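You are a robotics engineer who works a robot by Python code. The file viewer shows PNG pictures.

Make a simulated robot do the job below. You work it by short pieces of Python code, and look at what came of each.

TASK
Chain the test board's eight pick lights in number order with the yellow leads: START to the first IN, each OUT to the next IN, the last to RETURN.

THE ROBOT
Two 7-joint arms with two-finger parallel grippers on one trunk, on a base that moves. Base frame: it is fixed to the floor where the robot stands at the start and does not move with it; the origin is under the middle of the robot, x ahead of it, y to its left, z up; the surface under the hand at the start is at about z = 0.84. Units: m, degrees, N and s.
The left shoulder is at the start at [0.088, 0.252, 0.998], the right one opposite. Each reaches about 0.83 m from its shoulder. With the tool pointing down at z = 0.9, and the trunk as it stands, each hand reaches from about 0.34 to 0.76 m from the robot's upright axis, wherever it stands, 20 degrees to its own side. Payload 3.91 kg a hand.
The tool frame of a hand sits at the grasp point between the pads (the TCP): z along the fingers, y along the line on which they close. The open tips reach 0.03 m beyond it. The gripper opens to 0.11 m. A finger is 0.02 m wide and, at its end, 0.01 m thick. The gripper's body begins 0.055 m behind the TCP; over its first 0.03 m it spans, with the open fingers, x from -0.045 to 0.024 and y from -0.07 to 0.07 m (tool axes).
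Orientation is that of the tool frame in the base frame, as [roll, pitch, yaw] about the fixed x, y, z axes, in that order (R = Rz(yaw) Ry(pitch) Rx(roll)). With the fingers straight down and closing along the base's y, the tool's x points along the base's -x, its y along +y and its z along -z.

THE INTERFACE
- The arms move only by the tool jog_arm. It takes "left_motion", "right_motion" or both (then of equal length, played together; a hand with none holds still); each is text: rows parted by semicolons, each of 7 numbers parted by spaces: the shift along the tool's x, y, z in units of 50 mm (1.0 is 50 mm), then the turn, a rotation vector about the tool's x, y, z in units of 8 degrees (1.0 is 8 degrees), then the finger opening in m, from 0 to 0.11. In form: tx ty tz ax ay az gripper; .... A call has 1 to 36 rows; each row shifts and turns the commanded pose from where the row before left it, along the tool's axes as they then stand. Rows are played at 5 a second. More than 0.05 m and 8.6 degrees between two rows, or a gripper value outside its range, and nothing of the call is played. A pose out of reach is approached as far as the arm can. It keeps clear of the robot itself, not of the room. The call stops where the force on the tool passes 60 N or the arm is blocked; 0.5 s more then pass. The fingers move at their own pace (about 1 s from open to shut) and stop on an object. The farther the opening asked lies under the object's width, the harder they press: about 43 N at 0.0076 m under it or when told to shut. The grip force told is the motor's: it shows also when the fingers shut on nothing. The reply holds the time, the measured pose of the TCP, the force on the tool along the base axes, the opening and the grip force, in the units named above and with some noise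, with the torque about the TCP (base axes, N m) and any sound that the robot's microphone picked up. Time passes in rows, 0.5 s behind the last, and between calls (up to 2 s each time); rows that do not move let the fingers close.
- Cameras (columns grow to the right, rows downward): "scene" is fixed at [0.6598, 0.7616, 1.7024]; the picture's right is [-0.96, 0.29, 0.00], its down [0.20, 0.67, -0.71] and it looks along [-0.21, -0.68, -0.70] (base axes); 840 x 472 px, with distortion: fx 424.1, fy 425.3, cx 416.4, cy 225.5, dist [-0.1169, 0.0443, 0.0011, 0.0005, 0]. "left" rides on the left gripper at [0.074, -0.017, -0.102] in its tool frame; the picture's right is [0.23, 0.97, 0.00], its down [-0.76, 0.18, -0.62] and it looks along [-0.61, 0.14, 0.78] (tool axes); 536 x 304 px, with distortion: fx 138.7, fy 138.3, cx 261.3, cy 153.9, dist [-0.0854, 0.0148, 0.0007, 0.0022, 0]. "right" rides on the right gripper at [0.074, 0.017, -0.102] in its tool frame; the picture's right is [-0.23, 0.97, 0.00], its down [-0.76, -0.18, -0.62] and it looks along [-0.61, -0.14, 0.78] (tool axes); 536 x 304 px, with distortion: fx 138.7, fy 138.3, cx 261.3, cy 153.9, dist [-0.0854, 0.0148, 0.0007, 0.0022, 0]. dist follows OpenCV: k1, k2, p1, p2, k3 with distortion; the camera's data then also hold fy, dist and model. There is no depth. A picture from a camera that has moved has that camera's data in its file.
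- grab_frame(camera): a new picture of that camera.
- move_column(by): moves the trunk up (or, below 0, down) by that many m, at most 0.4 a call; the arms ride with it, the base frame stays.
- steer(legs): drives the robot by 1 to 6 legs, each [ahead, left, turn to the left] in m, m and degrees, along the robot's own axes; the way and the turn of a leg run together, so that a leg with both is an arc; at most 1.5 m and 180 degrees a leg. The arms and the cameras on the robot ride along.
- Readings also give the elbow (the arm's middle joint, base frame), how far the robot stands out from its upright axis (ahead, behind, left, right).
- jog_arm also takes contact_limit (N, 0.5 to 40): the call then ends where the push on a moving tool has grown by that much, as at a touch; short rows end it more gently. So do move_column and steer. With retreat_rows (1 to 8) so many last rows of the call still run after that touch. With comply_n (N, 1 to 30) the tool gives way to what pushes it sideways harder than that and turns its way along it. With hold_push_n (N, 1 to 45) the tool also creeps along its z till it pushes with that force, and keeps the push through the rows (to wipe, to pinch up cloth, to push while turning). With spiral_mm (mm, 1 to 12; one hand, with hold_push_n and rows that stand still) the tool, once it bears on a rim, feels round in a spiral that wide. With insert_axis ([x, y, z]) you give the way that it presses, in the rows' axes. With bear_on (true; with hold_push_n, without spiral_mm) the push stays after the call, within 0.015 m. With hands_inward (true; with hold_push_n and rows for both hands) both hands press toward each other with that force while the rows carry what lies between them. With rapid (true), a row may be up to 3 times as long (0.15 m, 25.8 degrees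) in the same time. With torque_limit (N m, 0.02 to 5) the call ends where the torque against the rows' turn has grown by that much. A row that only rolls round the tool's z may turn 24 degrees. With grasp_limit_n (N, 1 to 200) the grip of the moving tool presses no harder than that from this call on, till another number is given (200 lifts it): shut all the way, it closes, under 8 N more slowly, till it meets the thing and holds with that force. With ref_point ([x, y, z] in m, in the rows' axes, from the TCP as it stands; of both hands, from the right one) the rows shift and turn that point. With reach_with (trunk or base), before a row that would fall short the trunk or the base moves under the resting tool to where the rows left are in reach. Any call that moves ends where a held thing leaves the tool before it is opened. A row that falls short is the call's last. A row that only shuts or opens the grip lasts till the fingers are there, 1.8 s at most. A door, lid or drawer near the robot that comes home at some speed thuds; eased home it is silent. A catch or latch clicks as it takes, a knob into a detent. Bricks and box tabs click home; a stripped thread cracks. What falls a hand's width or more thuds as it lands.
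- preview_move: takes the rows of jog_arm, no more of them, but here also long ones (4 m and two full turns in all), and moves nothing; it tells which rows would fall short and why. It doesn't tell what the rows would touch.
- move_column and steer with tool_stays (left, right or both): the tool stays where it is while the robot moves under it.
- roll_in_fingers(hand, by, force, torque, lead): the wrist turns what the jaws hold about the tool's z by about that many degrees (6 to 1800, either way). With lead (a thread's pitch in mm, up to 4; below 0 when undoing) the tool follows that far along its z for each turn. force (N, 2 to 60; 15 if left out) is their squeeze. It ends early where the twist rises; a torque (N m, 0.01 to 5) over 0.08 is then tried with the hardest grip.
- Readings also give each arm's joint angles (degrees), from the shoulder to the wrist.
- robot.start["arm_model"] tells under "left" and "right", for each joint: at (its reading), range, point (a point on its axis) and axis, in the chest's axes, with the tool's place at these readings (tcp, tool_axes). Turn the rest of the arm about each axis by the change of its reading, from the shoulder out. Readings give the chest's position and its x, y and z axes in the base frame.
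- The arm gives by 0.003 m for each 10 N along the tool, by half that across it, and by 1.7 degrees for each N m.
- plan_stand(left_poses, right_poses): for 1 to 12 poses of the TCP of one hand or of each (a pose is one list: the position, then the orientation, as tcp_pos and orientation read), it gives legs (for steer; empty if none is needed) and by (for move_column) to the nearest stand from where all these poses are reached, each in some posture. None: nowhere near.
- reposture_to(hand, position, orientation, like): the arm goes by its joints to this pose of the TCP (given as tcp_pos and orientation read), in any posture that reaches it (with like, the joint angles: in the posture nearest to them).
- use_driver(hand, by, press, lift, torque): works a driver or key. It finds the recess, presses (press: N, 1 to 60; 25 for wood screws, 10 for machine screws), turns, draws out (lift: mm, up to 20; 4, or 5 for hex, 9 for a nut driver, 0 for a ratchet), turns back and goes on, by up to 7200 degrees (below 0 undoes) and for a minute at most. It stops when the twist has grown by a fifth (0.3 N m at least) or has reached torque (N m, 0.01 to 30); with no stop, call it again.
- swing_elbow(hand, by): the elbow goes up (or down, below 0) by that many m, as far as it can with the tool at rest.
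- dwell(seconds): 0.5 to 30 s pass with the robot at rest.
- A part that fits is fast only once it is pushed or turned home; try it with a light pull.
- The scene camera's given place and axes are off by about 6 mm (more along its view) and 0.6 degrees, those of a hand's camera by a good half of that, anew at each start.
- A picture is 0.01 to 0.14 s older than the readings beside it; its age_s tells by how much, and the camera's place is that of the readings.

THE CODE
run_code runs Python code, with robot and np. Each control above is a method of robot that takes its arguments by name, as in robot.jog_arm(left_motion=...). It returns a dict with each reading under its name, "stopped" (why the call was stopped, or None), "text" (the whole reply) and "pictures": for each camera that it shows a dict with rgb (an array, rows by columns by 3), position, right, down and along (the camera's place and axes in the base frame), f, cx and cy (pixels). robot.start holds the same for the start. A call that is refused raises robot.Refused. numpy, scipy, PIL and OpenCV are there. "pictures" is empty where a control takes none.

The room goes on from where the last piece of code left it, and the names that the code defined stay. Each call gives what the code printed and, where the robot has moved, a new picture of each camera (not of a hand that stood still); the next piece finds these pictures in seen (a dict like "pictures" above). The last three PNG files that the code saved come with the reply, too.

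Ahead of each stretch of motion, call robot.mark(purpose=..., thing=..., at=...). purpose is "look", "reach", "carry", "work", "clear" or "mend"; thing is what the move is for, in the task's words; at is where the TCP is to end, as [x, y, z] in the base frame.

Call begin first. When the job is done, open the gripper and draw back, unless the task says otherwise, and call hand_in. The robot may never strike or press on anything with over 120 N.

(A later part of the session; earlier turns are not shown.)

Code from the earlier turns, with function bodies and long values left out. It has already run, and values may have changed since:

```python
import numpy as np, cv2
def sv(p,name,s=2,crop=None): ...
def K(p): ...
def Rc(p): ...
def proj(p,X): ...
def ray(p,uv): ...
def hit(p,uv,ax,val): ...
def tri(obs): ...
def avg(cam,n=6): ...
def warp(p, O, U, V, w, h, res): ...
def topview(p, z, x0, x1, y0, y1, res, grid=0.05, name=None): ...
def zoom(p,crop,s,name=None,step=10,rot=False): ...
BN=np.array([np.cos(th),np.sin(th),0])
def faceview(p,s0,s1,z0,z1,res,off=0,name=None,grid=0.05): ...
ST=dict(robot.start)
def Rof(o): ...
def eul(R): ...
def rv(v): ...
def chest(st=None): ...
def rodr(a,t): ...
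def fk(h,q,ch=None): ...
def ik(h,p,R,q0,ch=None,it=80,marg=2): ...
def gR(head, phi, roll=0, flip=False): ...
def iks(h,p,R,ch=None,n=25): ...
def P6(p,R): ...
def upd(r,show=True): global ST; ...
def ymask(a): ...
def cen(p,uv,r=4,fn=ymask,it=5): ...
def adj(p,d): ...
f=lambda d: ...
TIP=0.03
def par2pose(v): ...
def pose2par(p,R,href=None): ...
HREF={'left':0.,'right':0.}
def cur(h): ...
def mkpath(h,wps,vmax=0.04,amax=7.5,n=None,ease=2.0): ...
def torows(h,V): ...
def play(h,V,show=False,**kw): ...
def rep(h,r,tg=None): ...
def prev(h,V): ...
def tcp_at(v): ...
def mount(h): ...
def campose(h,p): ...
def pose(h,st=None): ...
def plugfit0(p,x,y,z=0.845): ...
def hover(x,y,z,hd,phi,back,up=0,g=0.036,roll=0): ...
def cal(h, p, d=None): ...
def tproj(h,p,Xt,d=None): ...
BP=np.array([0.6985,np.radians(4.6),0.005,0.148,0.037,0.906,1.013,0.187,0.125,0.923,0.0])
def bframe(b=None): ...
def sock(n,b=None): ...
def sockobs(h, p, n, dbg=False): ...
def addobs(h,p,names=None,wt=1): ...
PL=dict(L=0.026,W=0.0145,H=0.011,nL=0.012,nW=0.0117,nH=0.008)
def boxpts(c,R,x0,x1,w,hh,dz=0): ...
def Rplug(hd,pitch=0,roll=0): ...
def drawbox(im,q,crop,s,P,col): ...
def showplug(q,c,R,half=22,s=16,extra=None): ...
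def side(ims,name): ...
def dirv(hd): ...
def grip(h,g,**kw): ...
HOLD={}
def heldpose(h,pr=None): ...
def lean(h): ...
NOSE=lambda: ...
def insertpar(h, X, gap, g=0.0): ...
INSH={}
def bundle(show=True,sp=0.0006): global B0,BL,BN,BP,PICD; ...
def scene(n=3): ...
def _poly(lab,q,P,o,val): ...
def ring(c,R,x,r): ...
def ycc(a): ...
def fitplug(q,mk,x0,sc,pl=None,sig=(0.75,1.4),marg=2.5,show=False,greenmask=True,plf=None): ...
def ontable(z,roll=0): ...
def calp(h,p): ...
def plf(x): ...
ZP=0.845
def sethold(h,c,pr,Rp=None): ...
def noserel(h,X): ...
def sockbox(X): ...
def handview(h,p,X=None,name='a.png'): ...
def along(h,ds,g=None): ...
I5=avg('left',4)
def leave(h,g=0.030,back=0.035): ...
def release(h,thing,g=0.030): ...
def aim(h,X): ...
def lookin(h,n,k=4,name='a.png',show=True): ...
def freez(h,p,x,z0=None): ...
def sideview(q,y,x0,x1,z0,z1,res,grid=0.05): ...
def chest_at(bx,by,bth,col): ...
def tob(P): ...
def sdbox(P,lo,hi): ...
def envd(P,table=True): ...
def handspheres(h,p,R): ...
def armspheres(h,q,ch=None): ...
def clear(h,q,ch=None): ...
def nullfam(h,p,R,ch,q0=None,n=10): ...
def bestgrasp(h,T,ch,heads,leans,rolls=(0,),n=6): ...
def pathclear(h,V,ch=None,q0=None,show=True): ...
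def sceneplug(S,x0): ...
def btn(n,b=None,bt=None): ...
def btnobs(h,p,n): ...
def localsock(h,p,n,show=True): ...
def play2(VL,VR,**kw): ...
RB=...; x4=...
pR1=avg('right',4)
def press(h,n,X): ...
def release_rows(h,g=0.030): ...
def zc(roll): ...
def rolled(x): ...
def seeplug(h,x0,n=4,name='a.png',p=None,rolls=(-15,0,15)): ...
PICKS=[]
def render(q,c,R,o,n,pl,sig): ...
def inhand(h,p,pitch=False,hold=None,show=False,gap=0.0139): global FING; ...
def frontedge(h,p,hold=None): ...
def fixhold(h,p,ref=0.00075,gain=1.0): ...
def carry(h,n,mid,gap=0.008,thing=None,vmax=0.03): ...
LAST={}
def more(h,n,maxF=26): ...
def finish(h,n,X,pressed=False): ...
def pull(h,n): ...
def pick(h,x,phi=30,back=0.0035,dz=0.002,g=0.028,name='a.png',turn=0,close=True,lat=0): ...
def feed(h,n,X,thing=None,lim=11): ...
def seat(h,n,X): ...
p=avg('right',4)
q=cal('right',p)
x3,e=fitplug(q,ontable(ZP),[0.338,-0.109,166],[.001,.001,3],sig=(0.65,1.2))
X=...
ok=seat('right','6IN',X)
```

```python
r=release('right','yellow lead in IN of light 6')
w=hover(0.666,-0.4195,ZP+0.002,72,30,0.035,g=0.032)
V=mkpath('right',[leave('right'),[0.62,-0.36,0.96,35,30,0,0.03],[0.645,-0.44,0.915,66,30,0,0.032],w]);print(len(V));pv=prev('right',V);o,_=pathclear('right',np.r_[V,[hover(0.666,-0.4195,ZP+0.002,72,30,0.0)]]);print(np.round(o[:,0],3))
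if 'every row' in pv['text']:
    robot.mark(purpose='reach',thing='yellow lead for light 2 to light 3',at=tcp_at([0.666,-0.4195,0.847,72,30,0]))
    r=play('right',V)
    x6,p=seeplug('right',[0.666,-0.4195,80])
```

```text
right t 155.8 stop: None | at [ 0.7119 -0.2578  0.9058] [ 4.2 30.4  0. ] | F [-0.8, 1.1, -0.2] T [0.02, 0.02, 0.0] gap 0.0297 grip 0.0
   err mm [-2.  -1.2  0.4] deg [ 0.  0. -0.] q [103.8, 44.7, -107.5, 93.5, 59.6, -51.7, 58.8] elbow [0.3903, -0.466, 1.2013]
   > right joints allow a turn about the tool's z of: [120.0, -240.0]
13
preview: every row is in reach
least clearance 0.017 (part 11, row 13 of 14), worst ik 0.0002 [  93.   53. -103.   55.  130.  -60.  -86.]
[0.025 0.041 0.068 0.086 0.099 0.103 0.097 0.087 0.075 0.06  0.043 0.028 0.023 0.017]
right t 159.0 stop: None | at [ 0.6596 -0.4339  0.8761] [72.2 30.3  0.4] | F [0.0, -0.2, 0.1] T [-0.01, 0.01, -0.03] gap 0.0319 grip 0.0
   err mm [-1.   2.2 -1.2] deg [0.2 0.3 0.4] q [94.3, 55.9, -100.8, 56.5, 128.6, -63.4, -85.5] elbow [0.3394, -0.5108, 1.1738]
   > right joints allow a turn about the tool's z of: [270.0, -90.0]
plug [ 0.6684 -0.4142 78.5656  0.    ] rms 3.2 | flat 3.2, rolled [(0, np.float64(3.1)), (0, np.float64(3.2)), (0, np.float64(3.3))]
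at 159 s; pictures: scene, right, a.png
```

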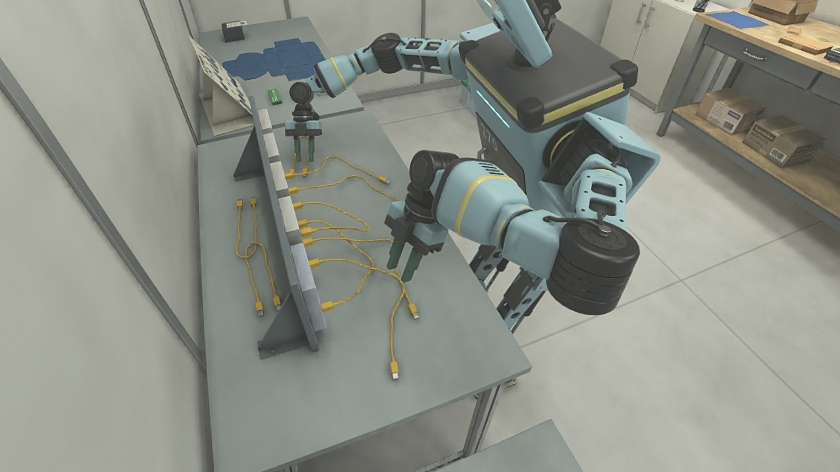

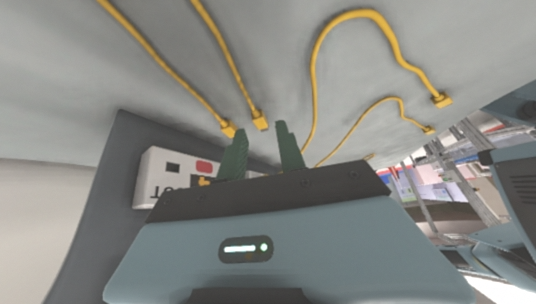

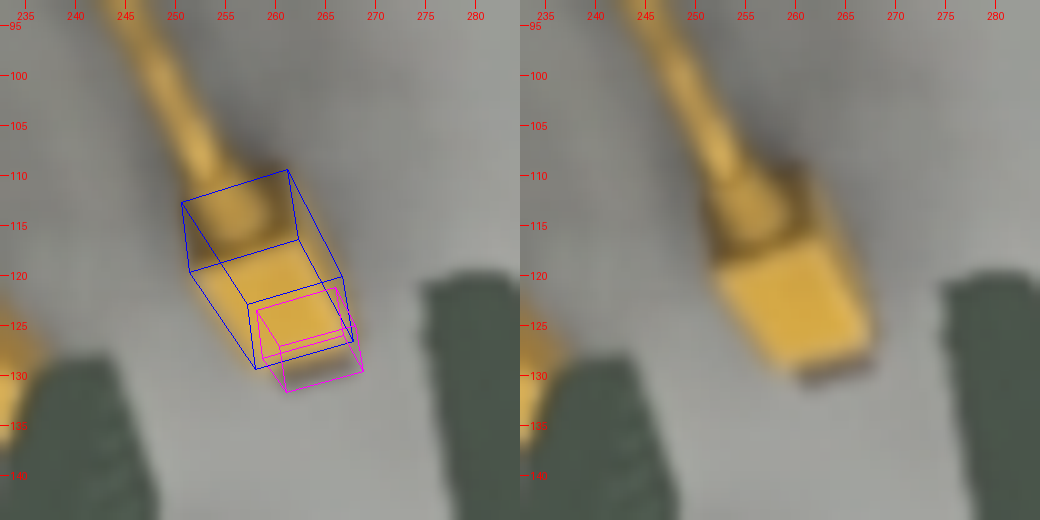

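```python
ok=pick('right',x6,turn=-7);print(ok)
if ok:
    X=carry('right','3IN',[[0.655,-0.425,0.885,69,30,0,0],[0.55,-0.47,0.955,46,30,0,0],[0.54,-0.40,1.025,22,30,0,0],[0.62,-0.275,1.025,8,30,0,0]],thing='yellow lead to IN of light 3')
    S12=scene(5);topview(S12,0.845,0.28,0.78,-0.75,0.05,0.0007,name='b.png')
```

```text
right t 160.9 stop: None | at [ 0.6684 -0.418   0.847 ] [71.7 30.1 -0.2] | F [-0.5, 0.0, 0.0] T [0.0, -0.05, 0.02] gap 0.0278 grip 0.0
   err mm [ 0.7 -0.4 -0. ] deg [ 0.1  0.1 -0.2] q [90.8, 52.6, -99.8, 54.1, 128.4, -60.2, -85.6] elbow [0.3488, -0.4972, 1.1565]
   > right joints allow a turn about the tool's z of: [270.0, -90.0]
plug [ 0.6685 -0.4144 78.1706  0.    ] rms 3.2 | flat 3.2, rolled [(-1, np.float64(3.2))]
plug from tips mm: along 3.5 left 1.0 up -2.0, turn -0.4
right t 161.5 stop: None | at [ 0.6684 -0.418   0.847 ] [71.7 30.1 -0.2] | F [0.6, 0.4, 0.1] T [0.07, 0.0, 0.0] gap 0.0141 grip 43.0
   > left_mean force: [-0.07, -0.45, -0.03]
   > right_mean force: [0.07, 0.06, -0.14]
   > right joints allow a turn about the tool's z of: [270.0, -90.0]
hold [-2.   0.  33.5] lean 30.1
front edge after closing 1.60 mm
height in hand corrected by 1.60 mm
True
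20 rows
preview: every row is in reach
least clearance 0.017 (part 11, row 0 of 20), worst ik 0.0001 [110.  51. -98. 103.  67. -65.  54.]
right t 166.0 stop: None | at [ 0.6894 -0.2587  1.0149] [ 4.4 30.  -0.2] | F [0.8, 0.4, -0.3] T [0.02, -0.02, 0.01] gap 0.0141 grip 43.2
   err mm [-0.  0.  1.] deg [ 0.1 -0.1 -0.2] q [111.5, 50.4, -99.1, 102.9, 67.9, -65.1, 54.1] elbow [0.3683, -0.4904, 1.2369]
   > right joints allow a turn about the tool's z of: [120.0, -230.0]
seen ['4IN', '4OUT', '2OUT', '7IN', '7OUT', '3OUT', '5IN', '5OUT', 'b1', 'b4', 'b2', 'b7', 'b5'] shift mm [2.2 0.4 1. ] res 0.1
nose [-10.2  -0.2  -0. ] [ 0.1  0.1 -0.2]
front edge off by -1.08 mm
at 166 s; pictures: scene, right, a.png, b.png
```

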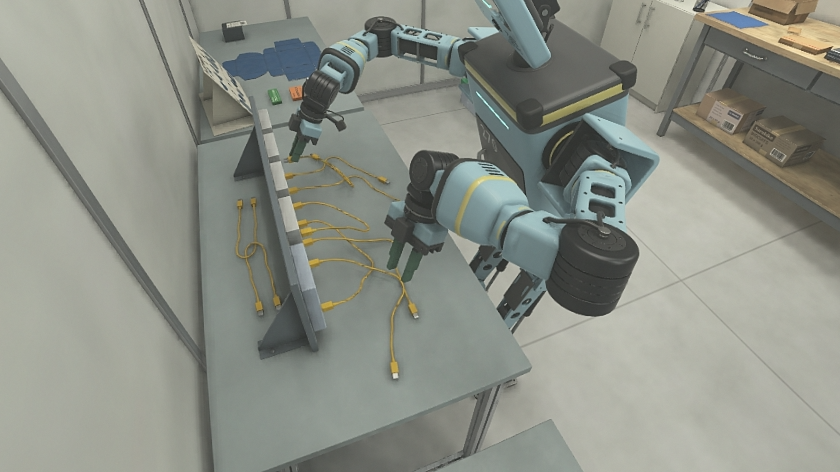

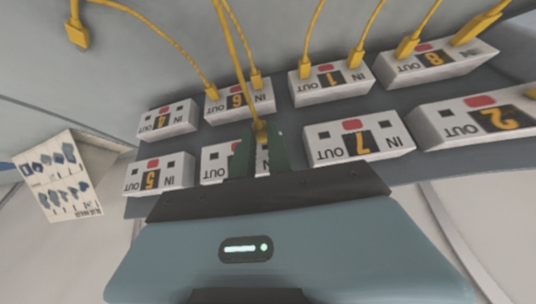

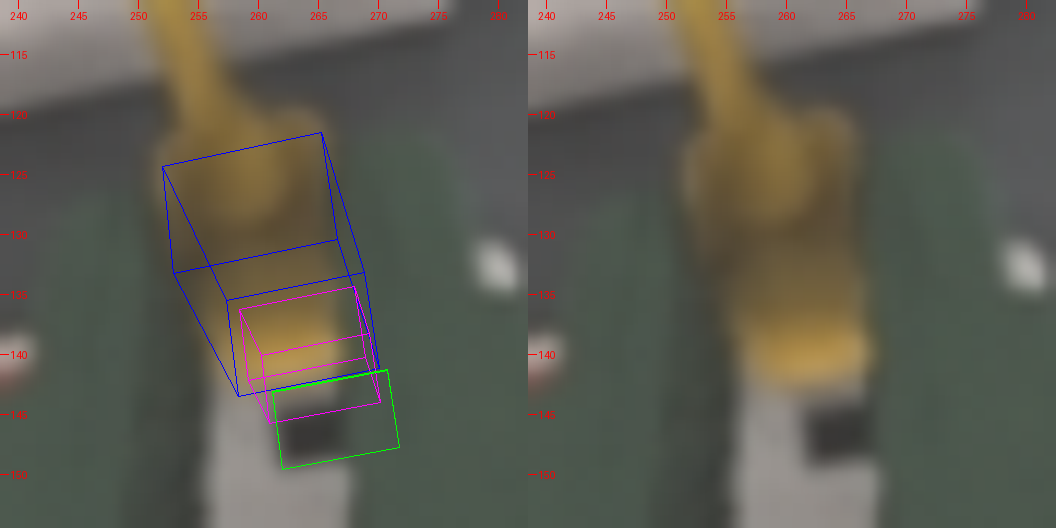

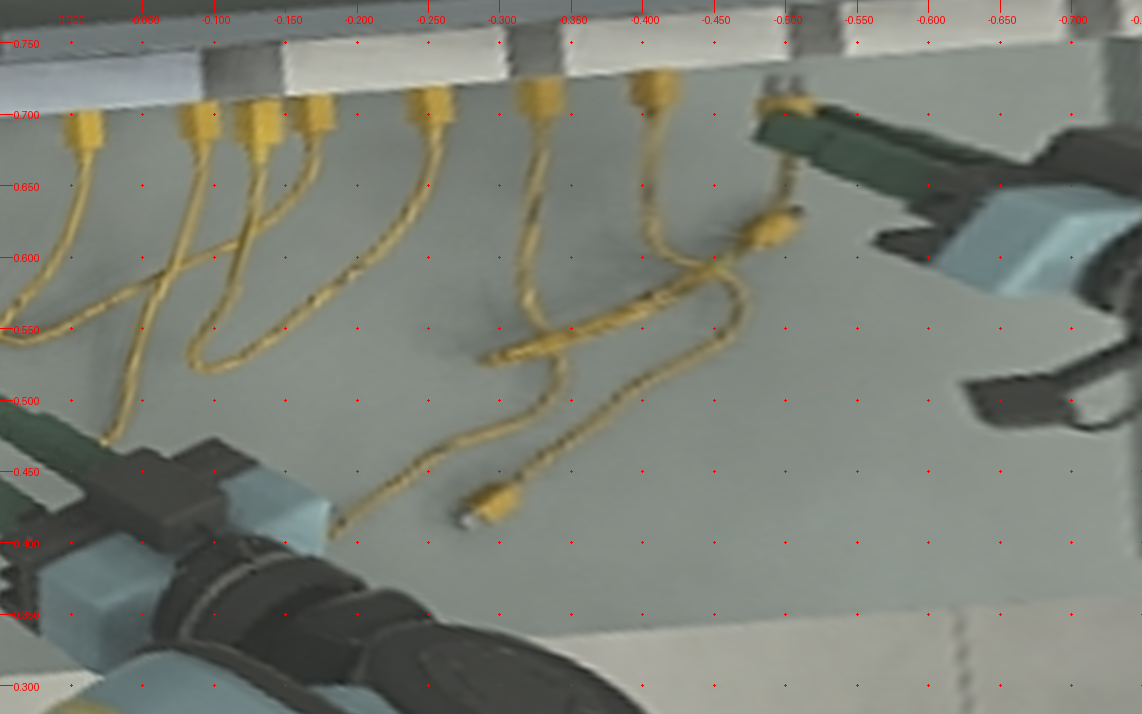

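```python
fixhold('right',LAST['p'])
ok=seat('right','3IN',X);print(ok)
xa,p=seeplug('right',[0.625,-0.485,-60],name='b.png',rolls=(-30,-15,0,15,30))
```

```text
height in hand corrected by -1.08 mm
right t 167.9 stop: None | at [ 0.7039 -0.2571  1.0149] [ 3.9 29.8 -0.2] | F [-6.5, -0.3, 3.3] T [-0.01, 0.08, -0.01] gap 0.0141 grip 42.8
   err mm [-2.2  0.2 -1. ] deg [-0.4 -0.3 -0.2] q [111.1, 48.2, -98.5, 98.7, 68.9, -65.0, 52.5] elbow [0.3818, -0.4807, 1.2342]
   > right joints allow a turn about the tool's z of: [120.0, -230.0]
nose [ 4.6 -0.2 -0. ] [-0.4  0.3 -0.2]
right t 169.1 stop: None | at [ 0.7103 -0.2562  1.0152] [ 4.1 28.6 -0.1] | F [-23.5, -0.9, 2.4] T [-0.02, 0.5, 0.0] gap 0.0141 grip 43.5
   err mm [-7.4 -0.2  0.3] deg [ 0.1 -1.2  0. ] q [110.9, 46.7, -98.1, 95.7, 70.9, -65.4, 50.3] elbow [0.3836, -0.4732, 1.2351]
   > right joints allow a turn about the tool's z of: [130.0, -220.0]
   > heard: snap
nose [10.5 -0.3 -0. ] [-0.3  1.5 -0.1]
right t 169.9 stop: None | at [ 0.7094 -0.2574  1.0148] [ 4.  29.9 -0.2] | F [1.9, 0.5, -1.0] T [0.0, 0.02, 0.0] gap 0.0141 grip 43.2
   err mm [11.9 -0.2 -0.5] deg [-0.   1.3 -0. ] q [110.7, 47.9, -97.9, 98.0, 68.8, -65.0, 52.0] elbow [0.3802, -0.4781, 1.2326]
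   > right joints allow a turn about the tool's z of: [120.0, -230.0]
nose [10.4 -0.2  0.1] [-0.4  0.1 -0.2]
pull 1.9 N, depth 10.5 -> 10.4
True
plug [  0.6242  -0.4909 -55.9836   0.    ] rms 11.8 | flat 11.8, rolled [(-22, np.float64(11.8)), (2, np.float64(12.3)), (3, np.float64(11.9)), (4, np.float64(11.7)), (4, np.float64(11.7))]
at 170 s; pictures: scene, right, a.png, b.png
```

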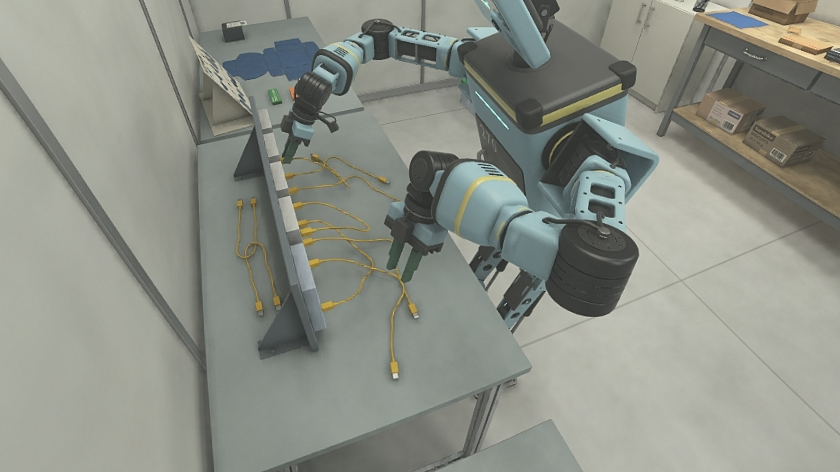

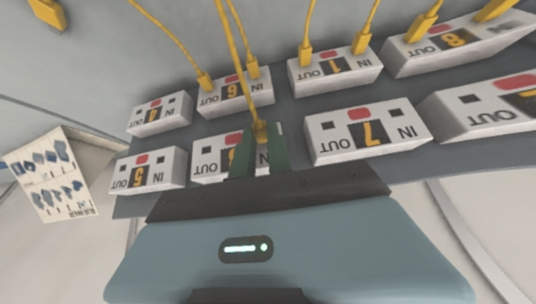

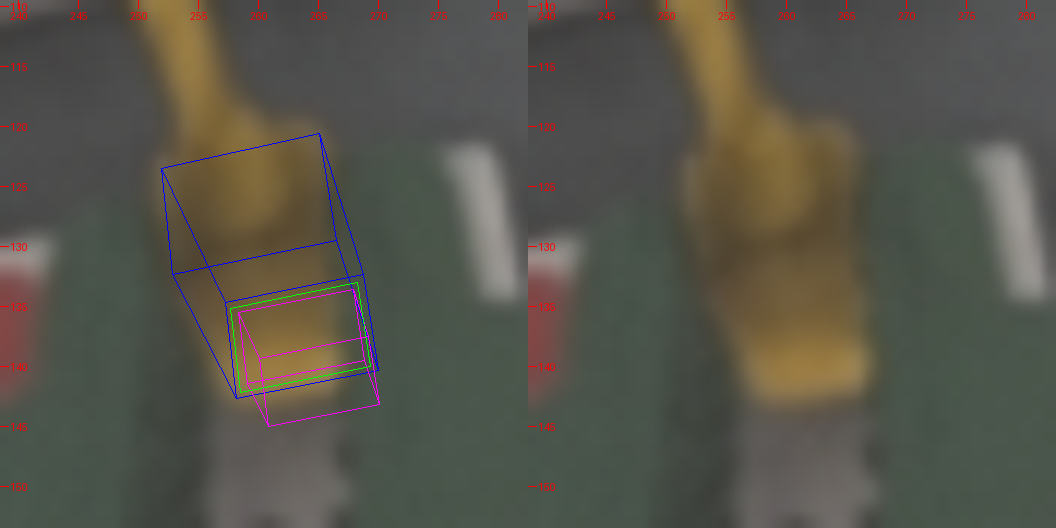

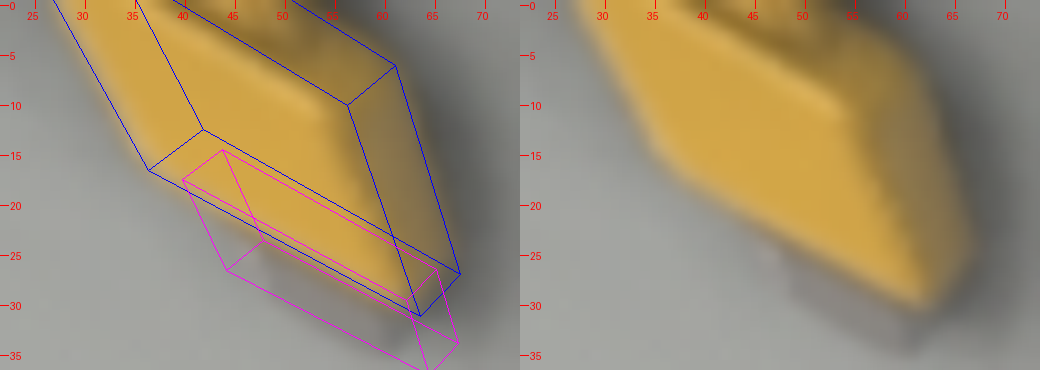

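```python
r=release('right','yellow lead in IN of light 3')
w=hover(0.624,-0.49,ZP+0.002,-57,30,0.035,g=0.032)
V=mkpath('right',[leave('right'),[0.64,-0.38,1.03,-15,30,0,0.03],[0.61,-0.46,0.94,-50,30,0,0.032],w]);print(len(V));pv=prev('right',V);o,_=pathclear('right',V)
if 'every row' in pv['text']:
    robot.mark(purpose='reach',thing='other plug of the yellow lead, for OUT of light 2',at=tcp_at([0.624,-0.49,0.847,-57,30,0]))
    r=play('right',V)
    xa,p=seeplug('right',[0.624,-0.49,-57])
```

```text
right t 170.7 stop: None | at [ 0.709  -0.2573  1.0146] [ 4.  29.9 -0.1] | F [0.3, 0.8, 0.3] T [0.02, 0.02, 0.02] gap 0.0297 grip 0.0
   err mm [-1.2 -0.  -0.2] deg [-0.  -0.1  0. ] q [110.6, 47.9, -97.9, 98.0, 68.7, -64.9, 52.0] elbow [0.3775, -0.4785, 1.2338]
   > right joints allow a turn about the tool's z of: [120.0, -230.0]
13
preview: every row is in reach
least clearance 0.072 (part 33, row 0 of 13), worst ik 0.0001 [  98.   62. -106.   98.   51.  -73.  105.]
right t 173.7 stop: None | at [ 0.6154 -0.4748  0.878 ] [-56.7  30.    0.2] | F [0.0, -0.1, 0.0] T [-0.01, 0.0, 0.0] gap 0.0312 grip 0.1
   err mm [0.9 0.5 0.7] deg [0.3 0.  0.2] q [99.5, 62.6, -106.2, 98.5, 51.5, -73.2, 105.2] elbow [0.3104, -0.5331, 1.1878]
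   > right joints allow a turn about the tool's z of: [70.0, -290.0]
plug [  0.6251  -0.4948 -57.7276   0.    ] rms 3.3 | flat 3.3, rolled [(-12, np.float64(3.7)), (0, np.float64(3.3)), (1, np.float64(3.3))]
at 174 s; pictures: scene, right, a.png
```

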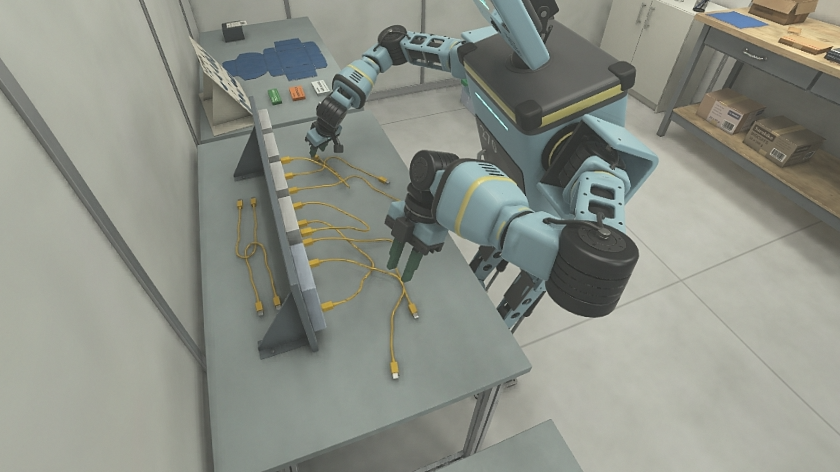

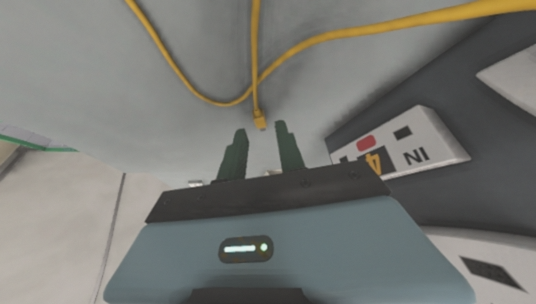

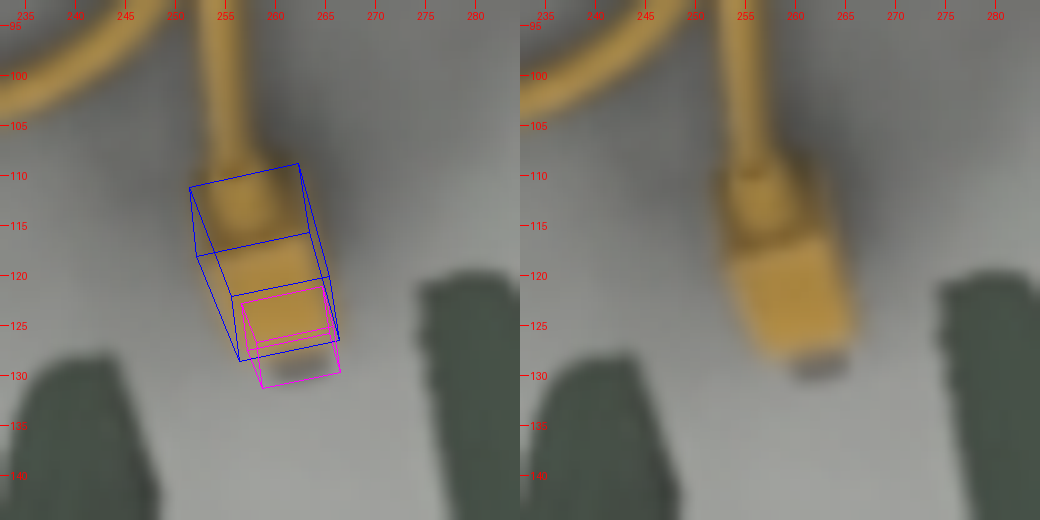

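```python
q=cal('right',p); ims=[]
for ro in (0,75,90,105):
    c0=hit(q,proj(q,np.r_[xa[:2],ZP]),2,zc(ro))
    x,e=fitplug(q,rolled,[c0[0],c0[1],xa[2],ro],[.001,.001,3,4],sig=(0.65,1.2));print(ro,x,e)
    if ro in(0,90): ims.append(showplug(q,*rolled(x),16,18))
u=proj(q,np.r_[xa[:2],ZP]).astype(int)
side(ims+[zoom(q,(u[0]-16,u[1]-16,u[0]+16,u[1]+16),18,step=5)],'a.png')
```

```text
0 [  0.6251  -0.4948 -57.7276   0.    ] 3.3093316190756936
75 [  0.6224  -0.4911 -60.0816  72.2747] 4.267448648541949
90 [  0.6239  -0.4922 -56.8089  89.0851] 4.422228032109486
105 [  0.624   -0.4923 -56.3976  89.4977] 4.390368486798722
at 174 s; pictures: a.png
```

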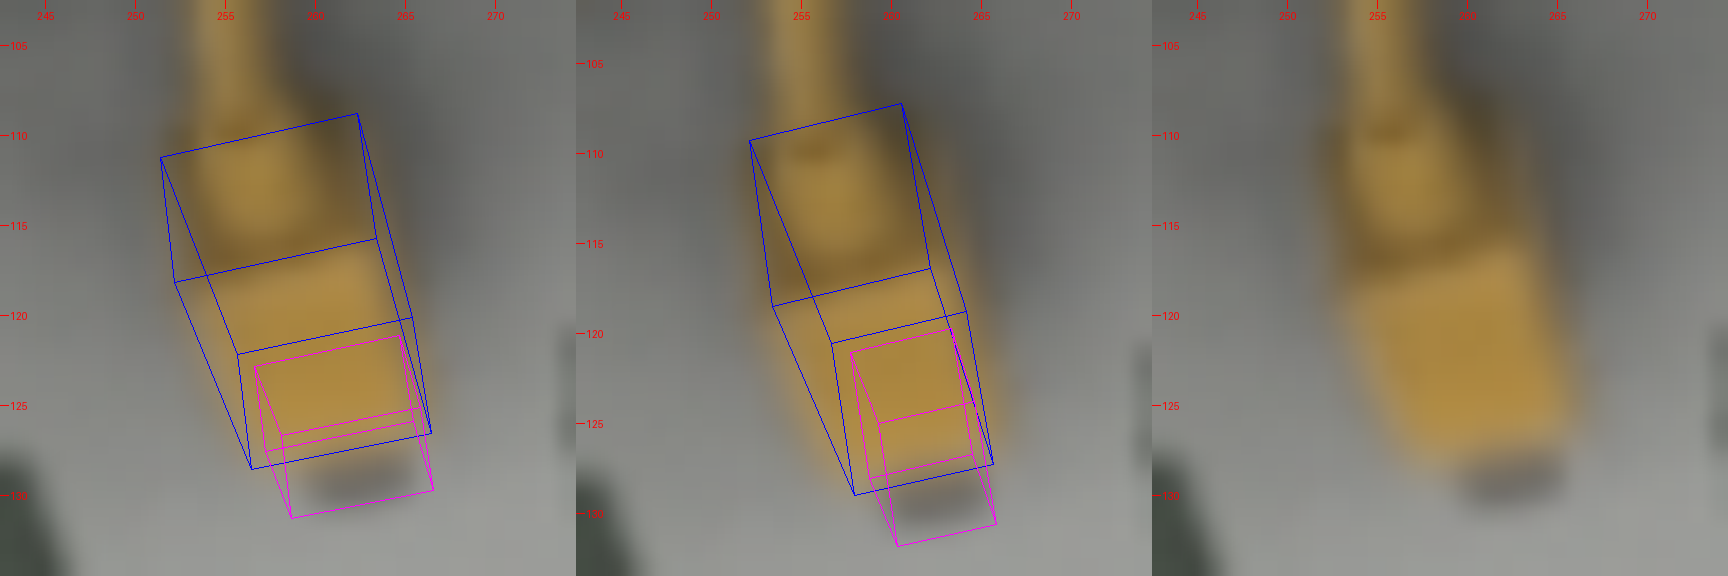

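```python
def pitched(x): return np.array([x[0],x[1],ZP+0.0125*abs(np.sin(np.radians(x[3])))]),Rplug(x[2],x[3],0)
def pitchtest(h,p,x):
    q=cal(h,p); out=[]
    for pt_ in (-9,-6,-3,0,3,6):
        f=lambda v:pitched(np.r_[v,pt_]); c0=hit(q,proj(q,np.r_[x[:2],ZP]),2,f(x[:3])[0][2])
        v,e=fitplug(q,f,[c0[0],c0[1],x[2]],[.001,.001,3],sig=(0.65,1.2)); out.append((pt_,round(float(e),2)))
    return out
print(pitchtest('right',p,xa),pitchtest('right',RB,x4))
def pick(h,x,phi=30,back=0.0035,dz=0.002,g=0.028,name='a.png',turn=0,close=True,lat=0):
    x=np.r_[x,0][:4]; z=zc(x[3])
    hd=HREF[h]+(x[2]+turn-HREF[h]+180)%360-180
    tz=ZP+dz-0.01*(0.5-np.sin(np.radians(abs(phi))))
    T=np.r_[x[:2],tz]-back*dirv(x[2])+lat*dirv(x[2]+90)
    V=mkpath(h,[np.r_[T,hd,phi,0,g]],vmax=0.012,ease=1)
    r=play(h,V,contact_limit=5)
    x2,p=seeplug(h,x,3,None,rolls=(x[3],) if x[3] else (0,)); z=zc(x2[3])
    d=np.r_[x2[:2],z]-cur(h)[:3]; print('plug from tips mm: along %.1f left %.1f up %.1f, turn %.1f'%(d@dirv(hd)*1000,d@dirv(hd+90)*1000,d[2]*1000,x2[2]-x[2]))
    if not close or r['stopped'] or abs(d@dirv(hd+90)+lat)>0.0045 or abs(d@dirv(hd)-back)>0.005:
        print('NOT CLOSED'); side([showplug(cal(h,p),*rolled(x2),26,10)],name); return False
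    grip(h,0.0)
    sethold(h,np.r_[x2[:2],z],p['tool'],Rplug(hd))
    p2=avg(h,3); d=frontedge(h,p2); print('front edge after closing %.2f mm'%(d*1000))
    handview(h,p2,None,name); PICKS.append((h,p,p2,dict(HOLD[h])))
    return 0.013<ST[h+'_finger_gap']<0.0146
ok=pick('right',xa);print(ok)
```

```text
[(-9, 4.09), (-6, 3.87), (-3, 3.31), (0, 3.31), (3, 3.89), (6, 4.74)] [(-9, 4.74), (-6, 4.53), (-3, 3.11), (0, 2.44), (3, 3.64), (6, 5.4)]
right t 175.6 stop: None | at [ 0.6235 -0.4922  0.8454] [-57.7  29.9   0.1] | F [-0.6, 0.0, -0.5] T [0.02, 0.04, 0.03] gap 0.0293 grip 0.0
   err mm [ 0.2 -0.4 -1.6] deg [ 0.  -0.1  0.1] q [95.8, 60.0, -107.4, 91.2, 50.9, -67.9, 105.0] elbow [0.3189, -0.5261, 1.178]
   > right joints allow a turn about the tool's z of: [70.0, -290.0]
plug [  0.6233  -0.4945 -58.0418   0.    ] rms 3.7 | flat 3.7, rolled [(0, np.float64(3.7))]
plug from tips mm: along 1.8 left -1.4 up -0.4, turn -0.3
right t 176.1 stop: None | at [ 0.6235 -0.4922  0.8454] [-57.7  29.9   0.1] | F [0.3, 0.0, 0.2] T [0.02, 0.01, 0.0] gap 0.0127 grip 43.0
   > left_mean force: [-0.04, 0.02, -0.19]
   > right_mean force: [-0.11, -0.31, -0.04]
   > right joints allow a turn about the tool's z of: [70.0, -290.0]
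hold [-1.3  0.  31.2] lean 29.9
front edge after closing 0.63 mm
False
at 176 s; pictures: scene, right, a.png
```

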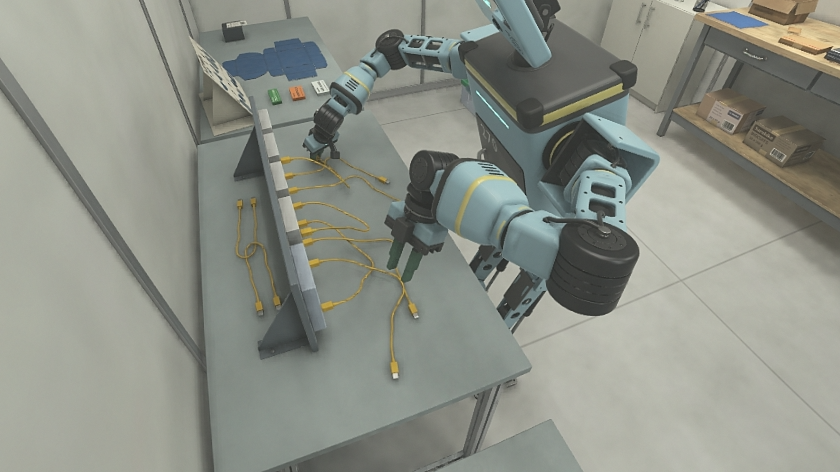

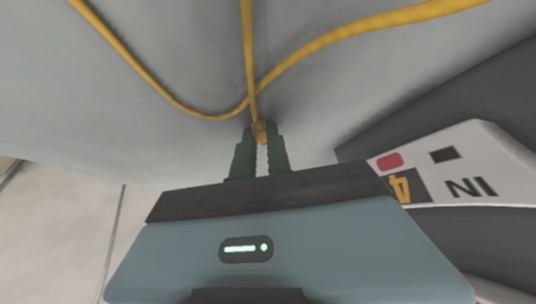

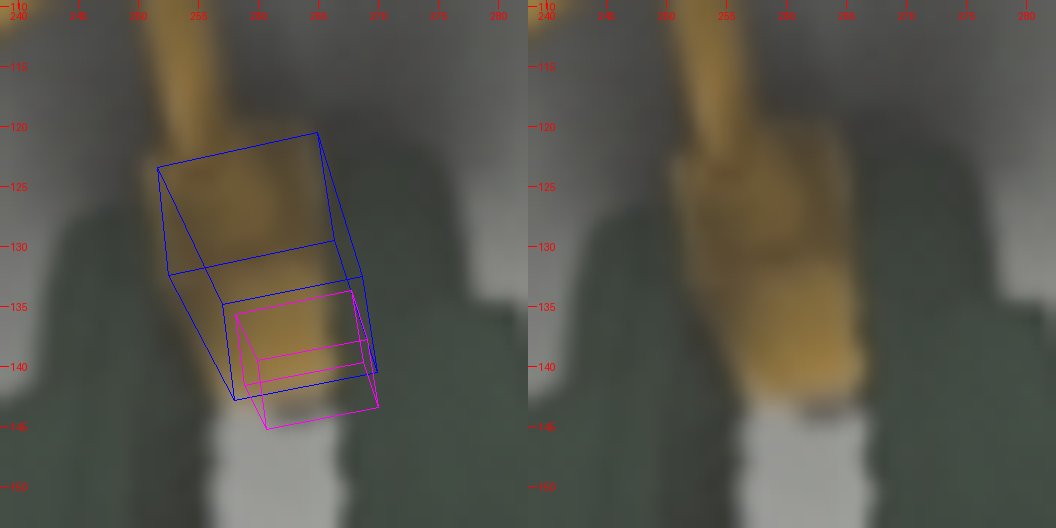

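```python
pp=PICKS[0][2]
side([zoom(pp,(45,135,135,180),9),zoom(I5,(110,0,200,60),7)],'a.png')
pq=PICKS[1][1]
side([zoom(pq,(40,125,150,175),8),zoom(pR1,(0,85,90,130),8)],'b.png')
```

```text
at 176 s; pictures: a.png, b.png
```

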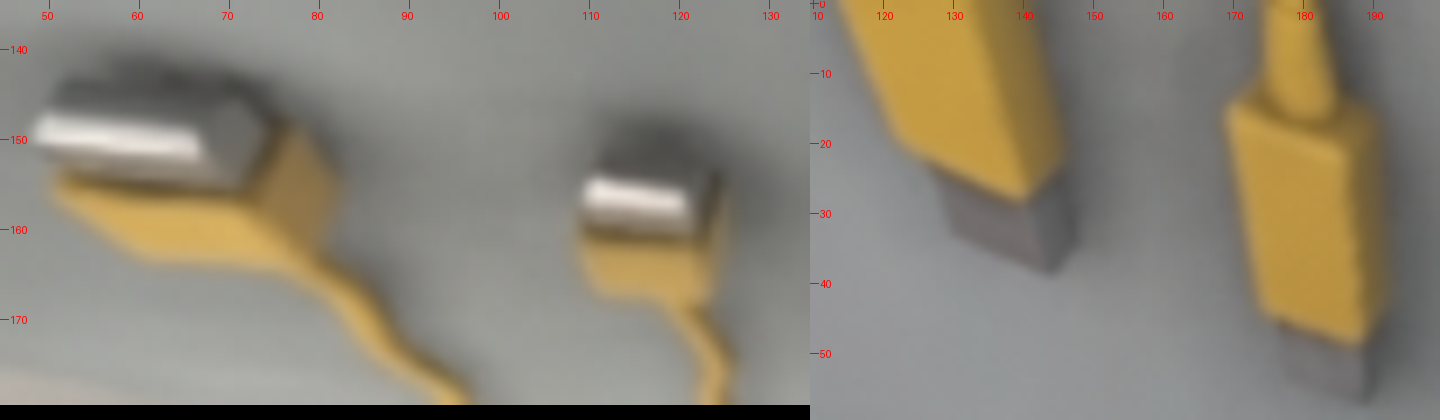

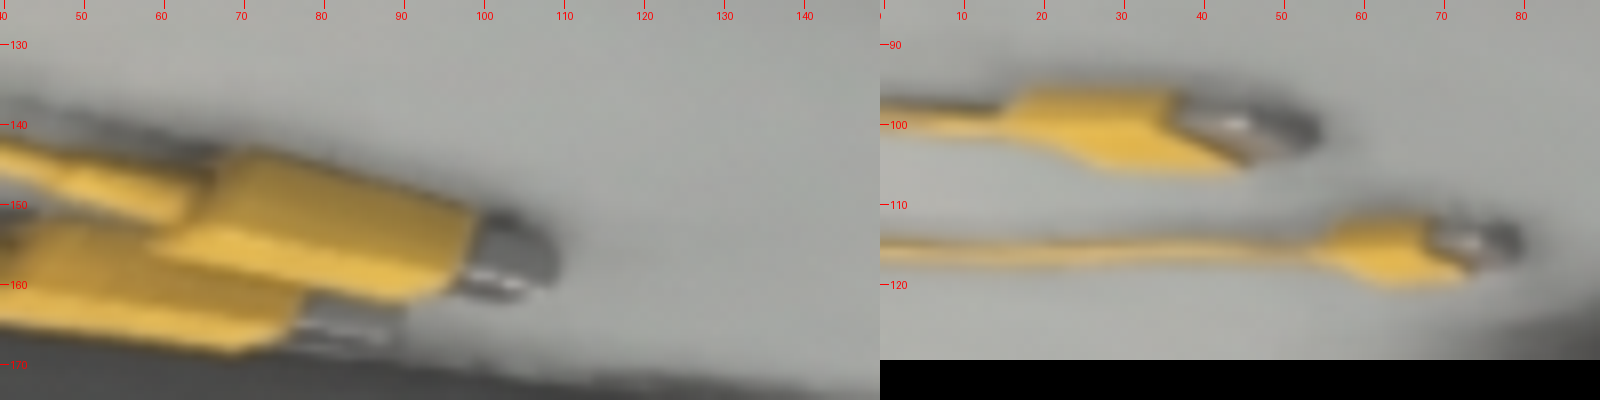

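```python
PL0=dict(PL); INROLL={'left':0,'right':0}
def insertpar(h,X,gap,g=0.0):
    hd=np.degrees(BP[1]); hd=hd+360*np.round((INSH.get(h,0)-hd)/360); ph=lean(h); ro=INROLL[h]; R=par2pose([0,0,0,hd,ph,ro])[1]
    c=X-BN*(gap+NOSE()); p=c-R@HOLD[h]['o']
    return np.r_[p+R[:,2]*TIP,hd,ph,ro,g]
INROLL['right']=90
w=insertpar('right',sock('2OUT'),0.010);print(w)
for gap in (0.01,-0.012):
    p_,R_=par2pose(insertpar('right',sock('2OUT'),gap))
    for q_ in iks('right',p_,R_,n=8): print(np.round(q_),np.round(clear('right',q_),3),np.round(fk('right',q_)[2][3],2))
```

```text
[ 0.6721 -0.0364  1.0136  4.366  29.9263 90.      0.    ]
[ 39.   9. -13.  91.  87. -54.  27.] [0.028 4.   ] [ 0.29 -0.3   0.93]
[ 66.  39. -66.  91. -20.  18. 169.] [ 0.043 33.   ] [ 0.35 -0.44  1.05]
[ 45.  23. -30.  91. 103. -38.  25.] [ 0.043 33.   ] [ 0.3  -0.37  0.96]
[ 75.  41. -80.  91.  13.  17. 142.] [ 0.043 33.   ] [ 0.37 -0.45  1.08]
[  77.   41.  -83.   91. -162.  -18.  -42.] [ 0.043 31.   ] [ 0.37 -0.45  1.09]
[ 52.  31. -44.  91. 119. -28.  18.] [ 0.043 31.   ] [ 0.32 -0.41  0.99]
[  38.  -10.    7.   91. -109.   74. -157.] [0.026 3.   ] [ 0.28 -0.2   0.92]
[  45.  -21.   22.   86. -121.   84. -164.] [ 0.021 31.   ] [ 0.31 -0.14  0.96]
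[ 49.  22. -32.  86. 108. -38.  22.] [ 0.021 31.   ] [ 0.32 -0.36  0.97]
[ 72.  38. -74.  86.  -5.  20. 157.] [ 0.021 33.   ] [ 0.37 -0.43  1.07]
[ 45.  15. -22.  86.  97. -47.  24.] [ 0.021 33.   ] [ 0.31 -0.33  0.95]
[  52.   26.  -39.   86.  -64.   33. -162.] [ 0.021 33.   ] [ 0.33 -0.38  0.98]
[ 105.   33. -126.   86.   72.   38.  106.] [ 0.021 31.   ] [ 0.42 -0.41  1.19]
[ 45. -21.  22.  86.  60. -84.  16.] [ 0.021 33.   ] [ 0.31 -0.15  0.96]
at 176 s; pictures: none, as the robot has not moved
```

```python
w=insertpar('right',sock('2OUT'),0.012)
wps=[[0.612,-0.482,0.90,-52,30,0,0],[0.58,-0.385,1.06,-15,30,8,0],[0.575,-0.20,1.11,2,30,48,0],[0.615,-0.055,1.055,4.4,30,85,0],np.r_[w[:3]-BN*0.022+[0,0,0.003],w[3:]],w]
V=mkpath('right',wps,vmax=0.03,amax=6.5);print(len(V));pv=prev('right',V)
q=np.array(ST['right_joint angles'])
for i,v in enumerate(V):
    q,e=ik('right',*par2pose(v),q,marg=1)
    if i%2==0 or i==len(V)-1: print(i,np.round(v[3:6]),np.round(q),round(e,4),np.round(clear('right',q),3),np.round(fk('right',q)[2][3],2))
```

```text
26
preview: every row is in reach
0 [-57.  30.   0.] [  97.   61. -107.   92.   51.  -69.  104.] 0.0001 [ 0.07 37.  ] [ 0.32 -0.53  1.18]
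2 [-52.  30.   0.] [ 102.   66. -106.  101.   52.  -73.   99.] 0.0 [ 0.088 19.   ] [ 0.29 -0.54  1.2 ]
4 [-41.  30.   1.] [ 108.   72. -104.  111.   55.  -74.   89.] 0.0 [ 0.111 19.   ] [ 0.27 -0.56  1.21]
6 [-29.  30.   3.] [ 113.   76. -101.  118.   61.  -74.   77.] 0.0 [ 0.145 19.   ] [ 0.24 -0.57  1.23]
8 [-17.  30.   7.] [117.  79. -98. 122.  70. -72.  66.] 0.0 [ 0.185 19.   ] [ 0.22 -0.57  1.23]
10 [-9. 30. 15.] [119.  78. -95. 124.  78. -66.  62.] 0.0 [ 0.208 33.   ] [ 0.23 -0.57  1.24]
12 [-3. 30. 27.] [118.  78. -93. 124.  87. -57.  60.] 0.0 [ 0.209 31.   ] [ 0.23 -0.57  1.24]
14 [ 0. 30. 39.] [115.  76. -93. 124.  94. -46.  59.] 0.0 [ 0.2 11. ] [ 0.24 -0.57  1.23]
16 [ 2. 30. 52.] [111.  73. -93. 125.  98. -33.  61.] 0.0 [ 0.184 11.   ] [ 0.26 -0.56  1.23]
18 [ 3. 30. 65.] [104.  67. -94. 123. 101. -18.  60.] 0.0001 [ 0.158 31.   ] [ 0.29 -0.55  1.21]
20 [ 4. 30. 77.] [ 85.  59. -82. 117. 114.  -8.  45.] 0.0001 [ 0.123 31.   ] [ 0.32 -0.52  1.15]
22 [ 4. 30. 87.] [ 60.  45. -59. 107. 124. -14.  24.] 0.0001 [ 0.092 31.   ] [ 0.32 -0.47  1.04]
24 [ 4. 30. 90.] [ 54.  35. -50.  94. 127. -23.  14.] 0.0 [ 0.052 33.   ] [ 0.32 -0.42  1.01]
25 [ 4. 30. 90.] [ 55.  34. -50.  92. 128. -24.  13.] 0.0002 [ 0.045 33.   ] [ 0.33 -0.42  1.  ]
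at 176 s; pictures: scene
```

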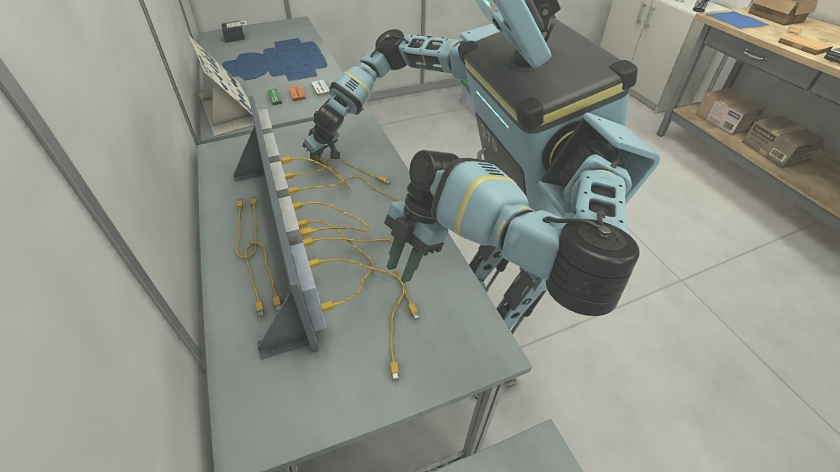

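```python
robot.mark(purpose='carry',thing='yellow lead to OUT of light 2',at=tcp_at(insertpar('right',sock('2OUT'),-0.012)))
r=play('right',V[:21])
S13=scene(3);zoom(S13,(260,90,440,260),5,'a.png')
```

```text
right t 180.8 stop: None | at [ 0.6019 -0.0838  1.076 ] [ 4.4 30.2 77.4] | F [-0.3, 0.1, -0.5] T [-0.02, 0.0, 0.03] gap 0.0127 grip 42.4
   err mm [ 3.  -0.8 -0.4] deg [0.2 0.2 0.1] q [84.6, 58.8, -81.8, 117.3, 113.8, -8.4, 44.2] elbow [0.3184, -0.5232, 1.1451]
   > right joints allow a turn about the tool's z of: [170.0, -230.0]
at 181 s; pictures: scene, right, a.png
```

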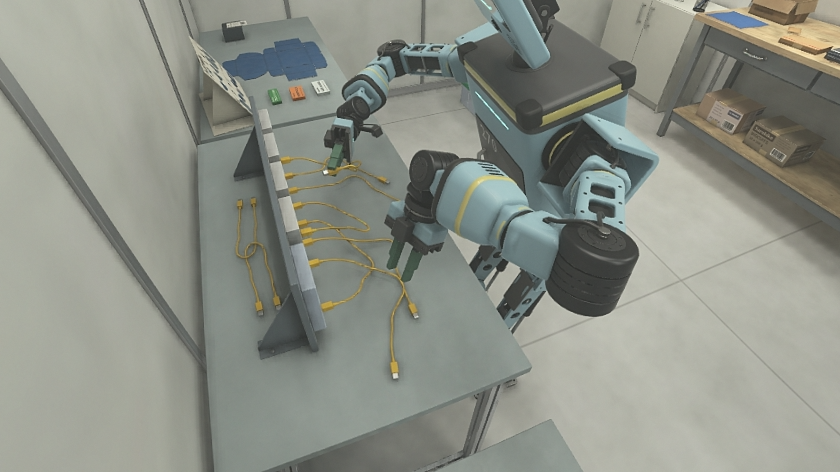

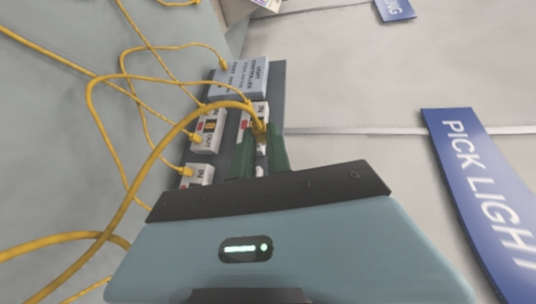

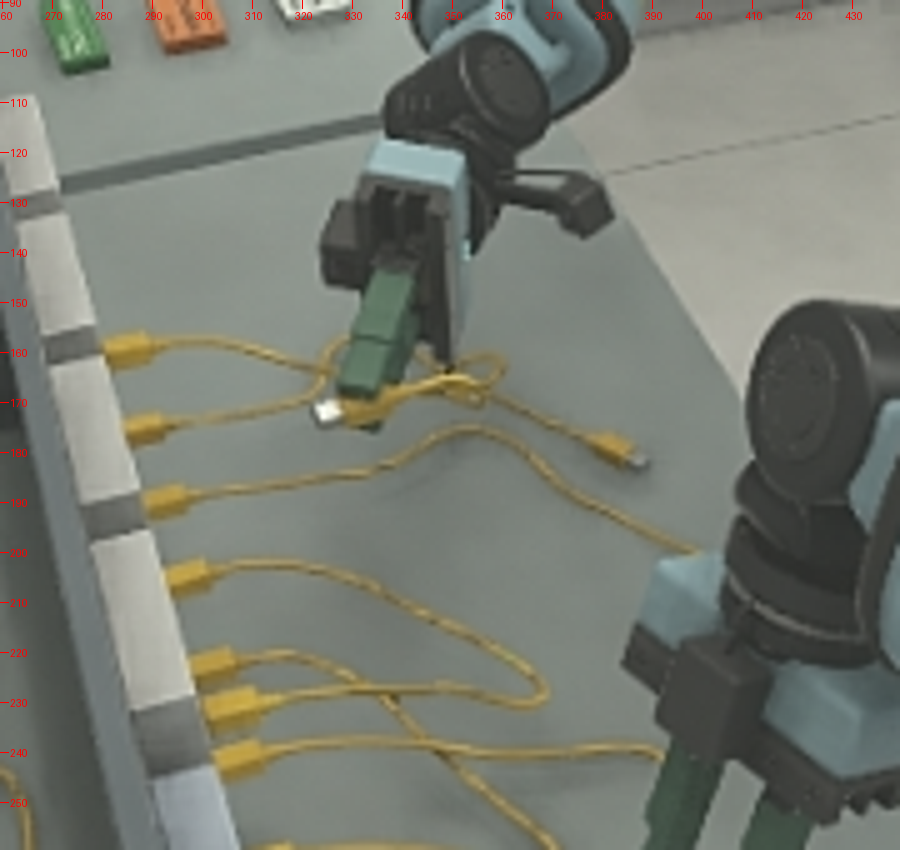

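```python
V=mkpath('right',[[0.622,-0.048,1.04,4.4,30,87,0],np.r_[w[:3]-BN*0.02+[0,0,0.002],w[3:]],w],vmax=0.025,amax=6,ease=1.5);pv=prev('right',V)
r=play('right',V)
def sockbox(X): return boxpts(X,Rplug(np.degrees(BP[1])),0,0.0001,0.013,0.0095)
PL.update(W=0.013,H=0.0125,nW=0.008,nH=0.0117)
X,p=lookin('right','2OUT',6);print(frontedge('right',p))
S13=scene(3);zoom(S13,(260,110,440,280),4,'b.png')
```

```text
preview: every row is in reach
right t 182.7 stop: None | at [ 0.6681 -0.0377  1.0131] [-23.8   2.   89.5] | F [0.2, 0.9, -0.5] T [0.0, 0.0, 0.04] gap 0.0127 grip 42.9
   err mm [-2.1 -1.1 -0.5] deg [-28.2 -28.   -0.5] q [54.6, 34.5, -49.6, 93.3, 125.7, -23.6, 14.9] elbow [0.3243, -0.4188, 1.0034]
   > right joints allow a turn about the tool's z of: [180.0, -200.0]
seen ['RETURN'] shift mm [ 1.4 -0.1  1.9] res 0.05
nose [-15.5  -1.2  -2.4] [-0.2  0.2 89.6]
-0.0008014885608094613
at 183 s; pictures: scene, right, a.png, b.png
```

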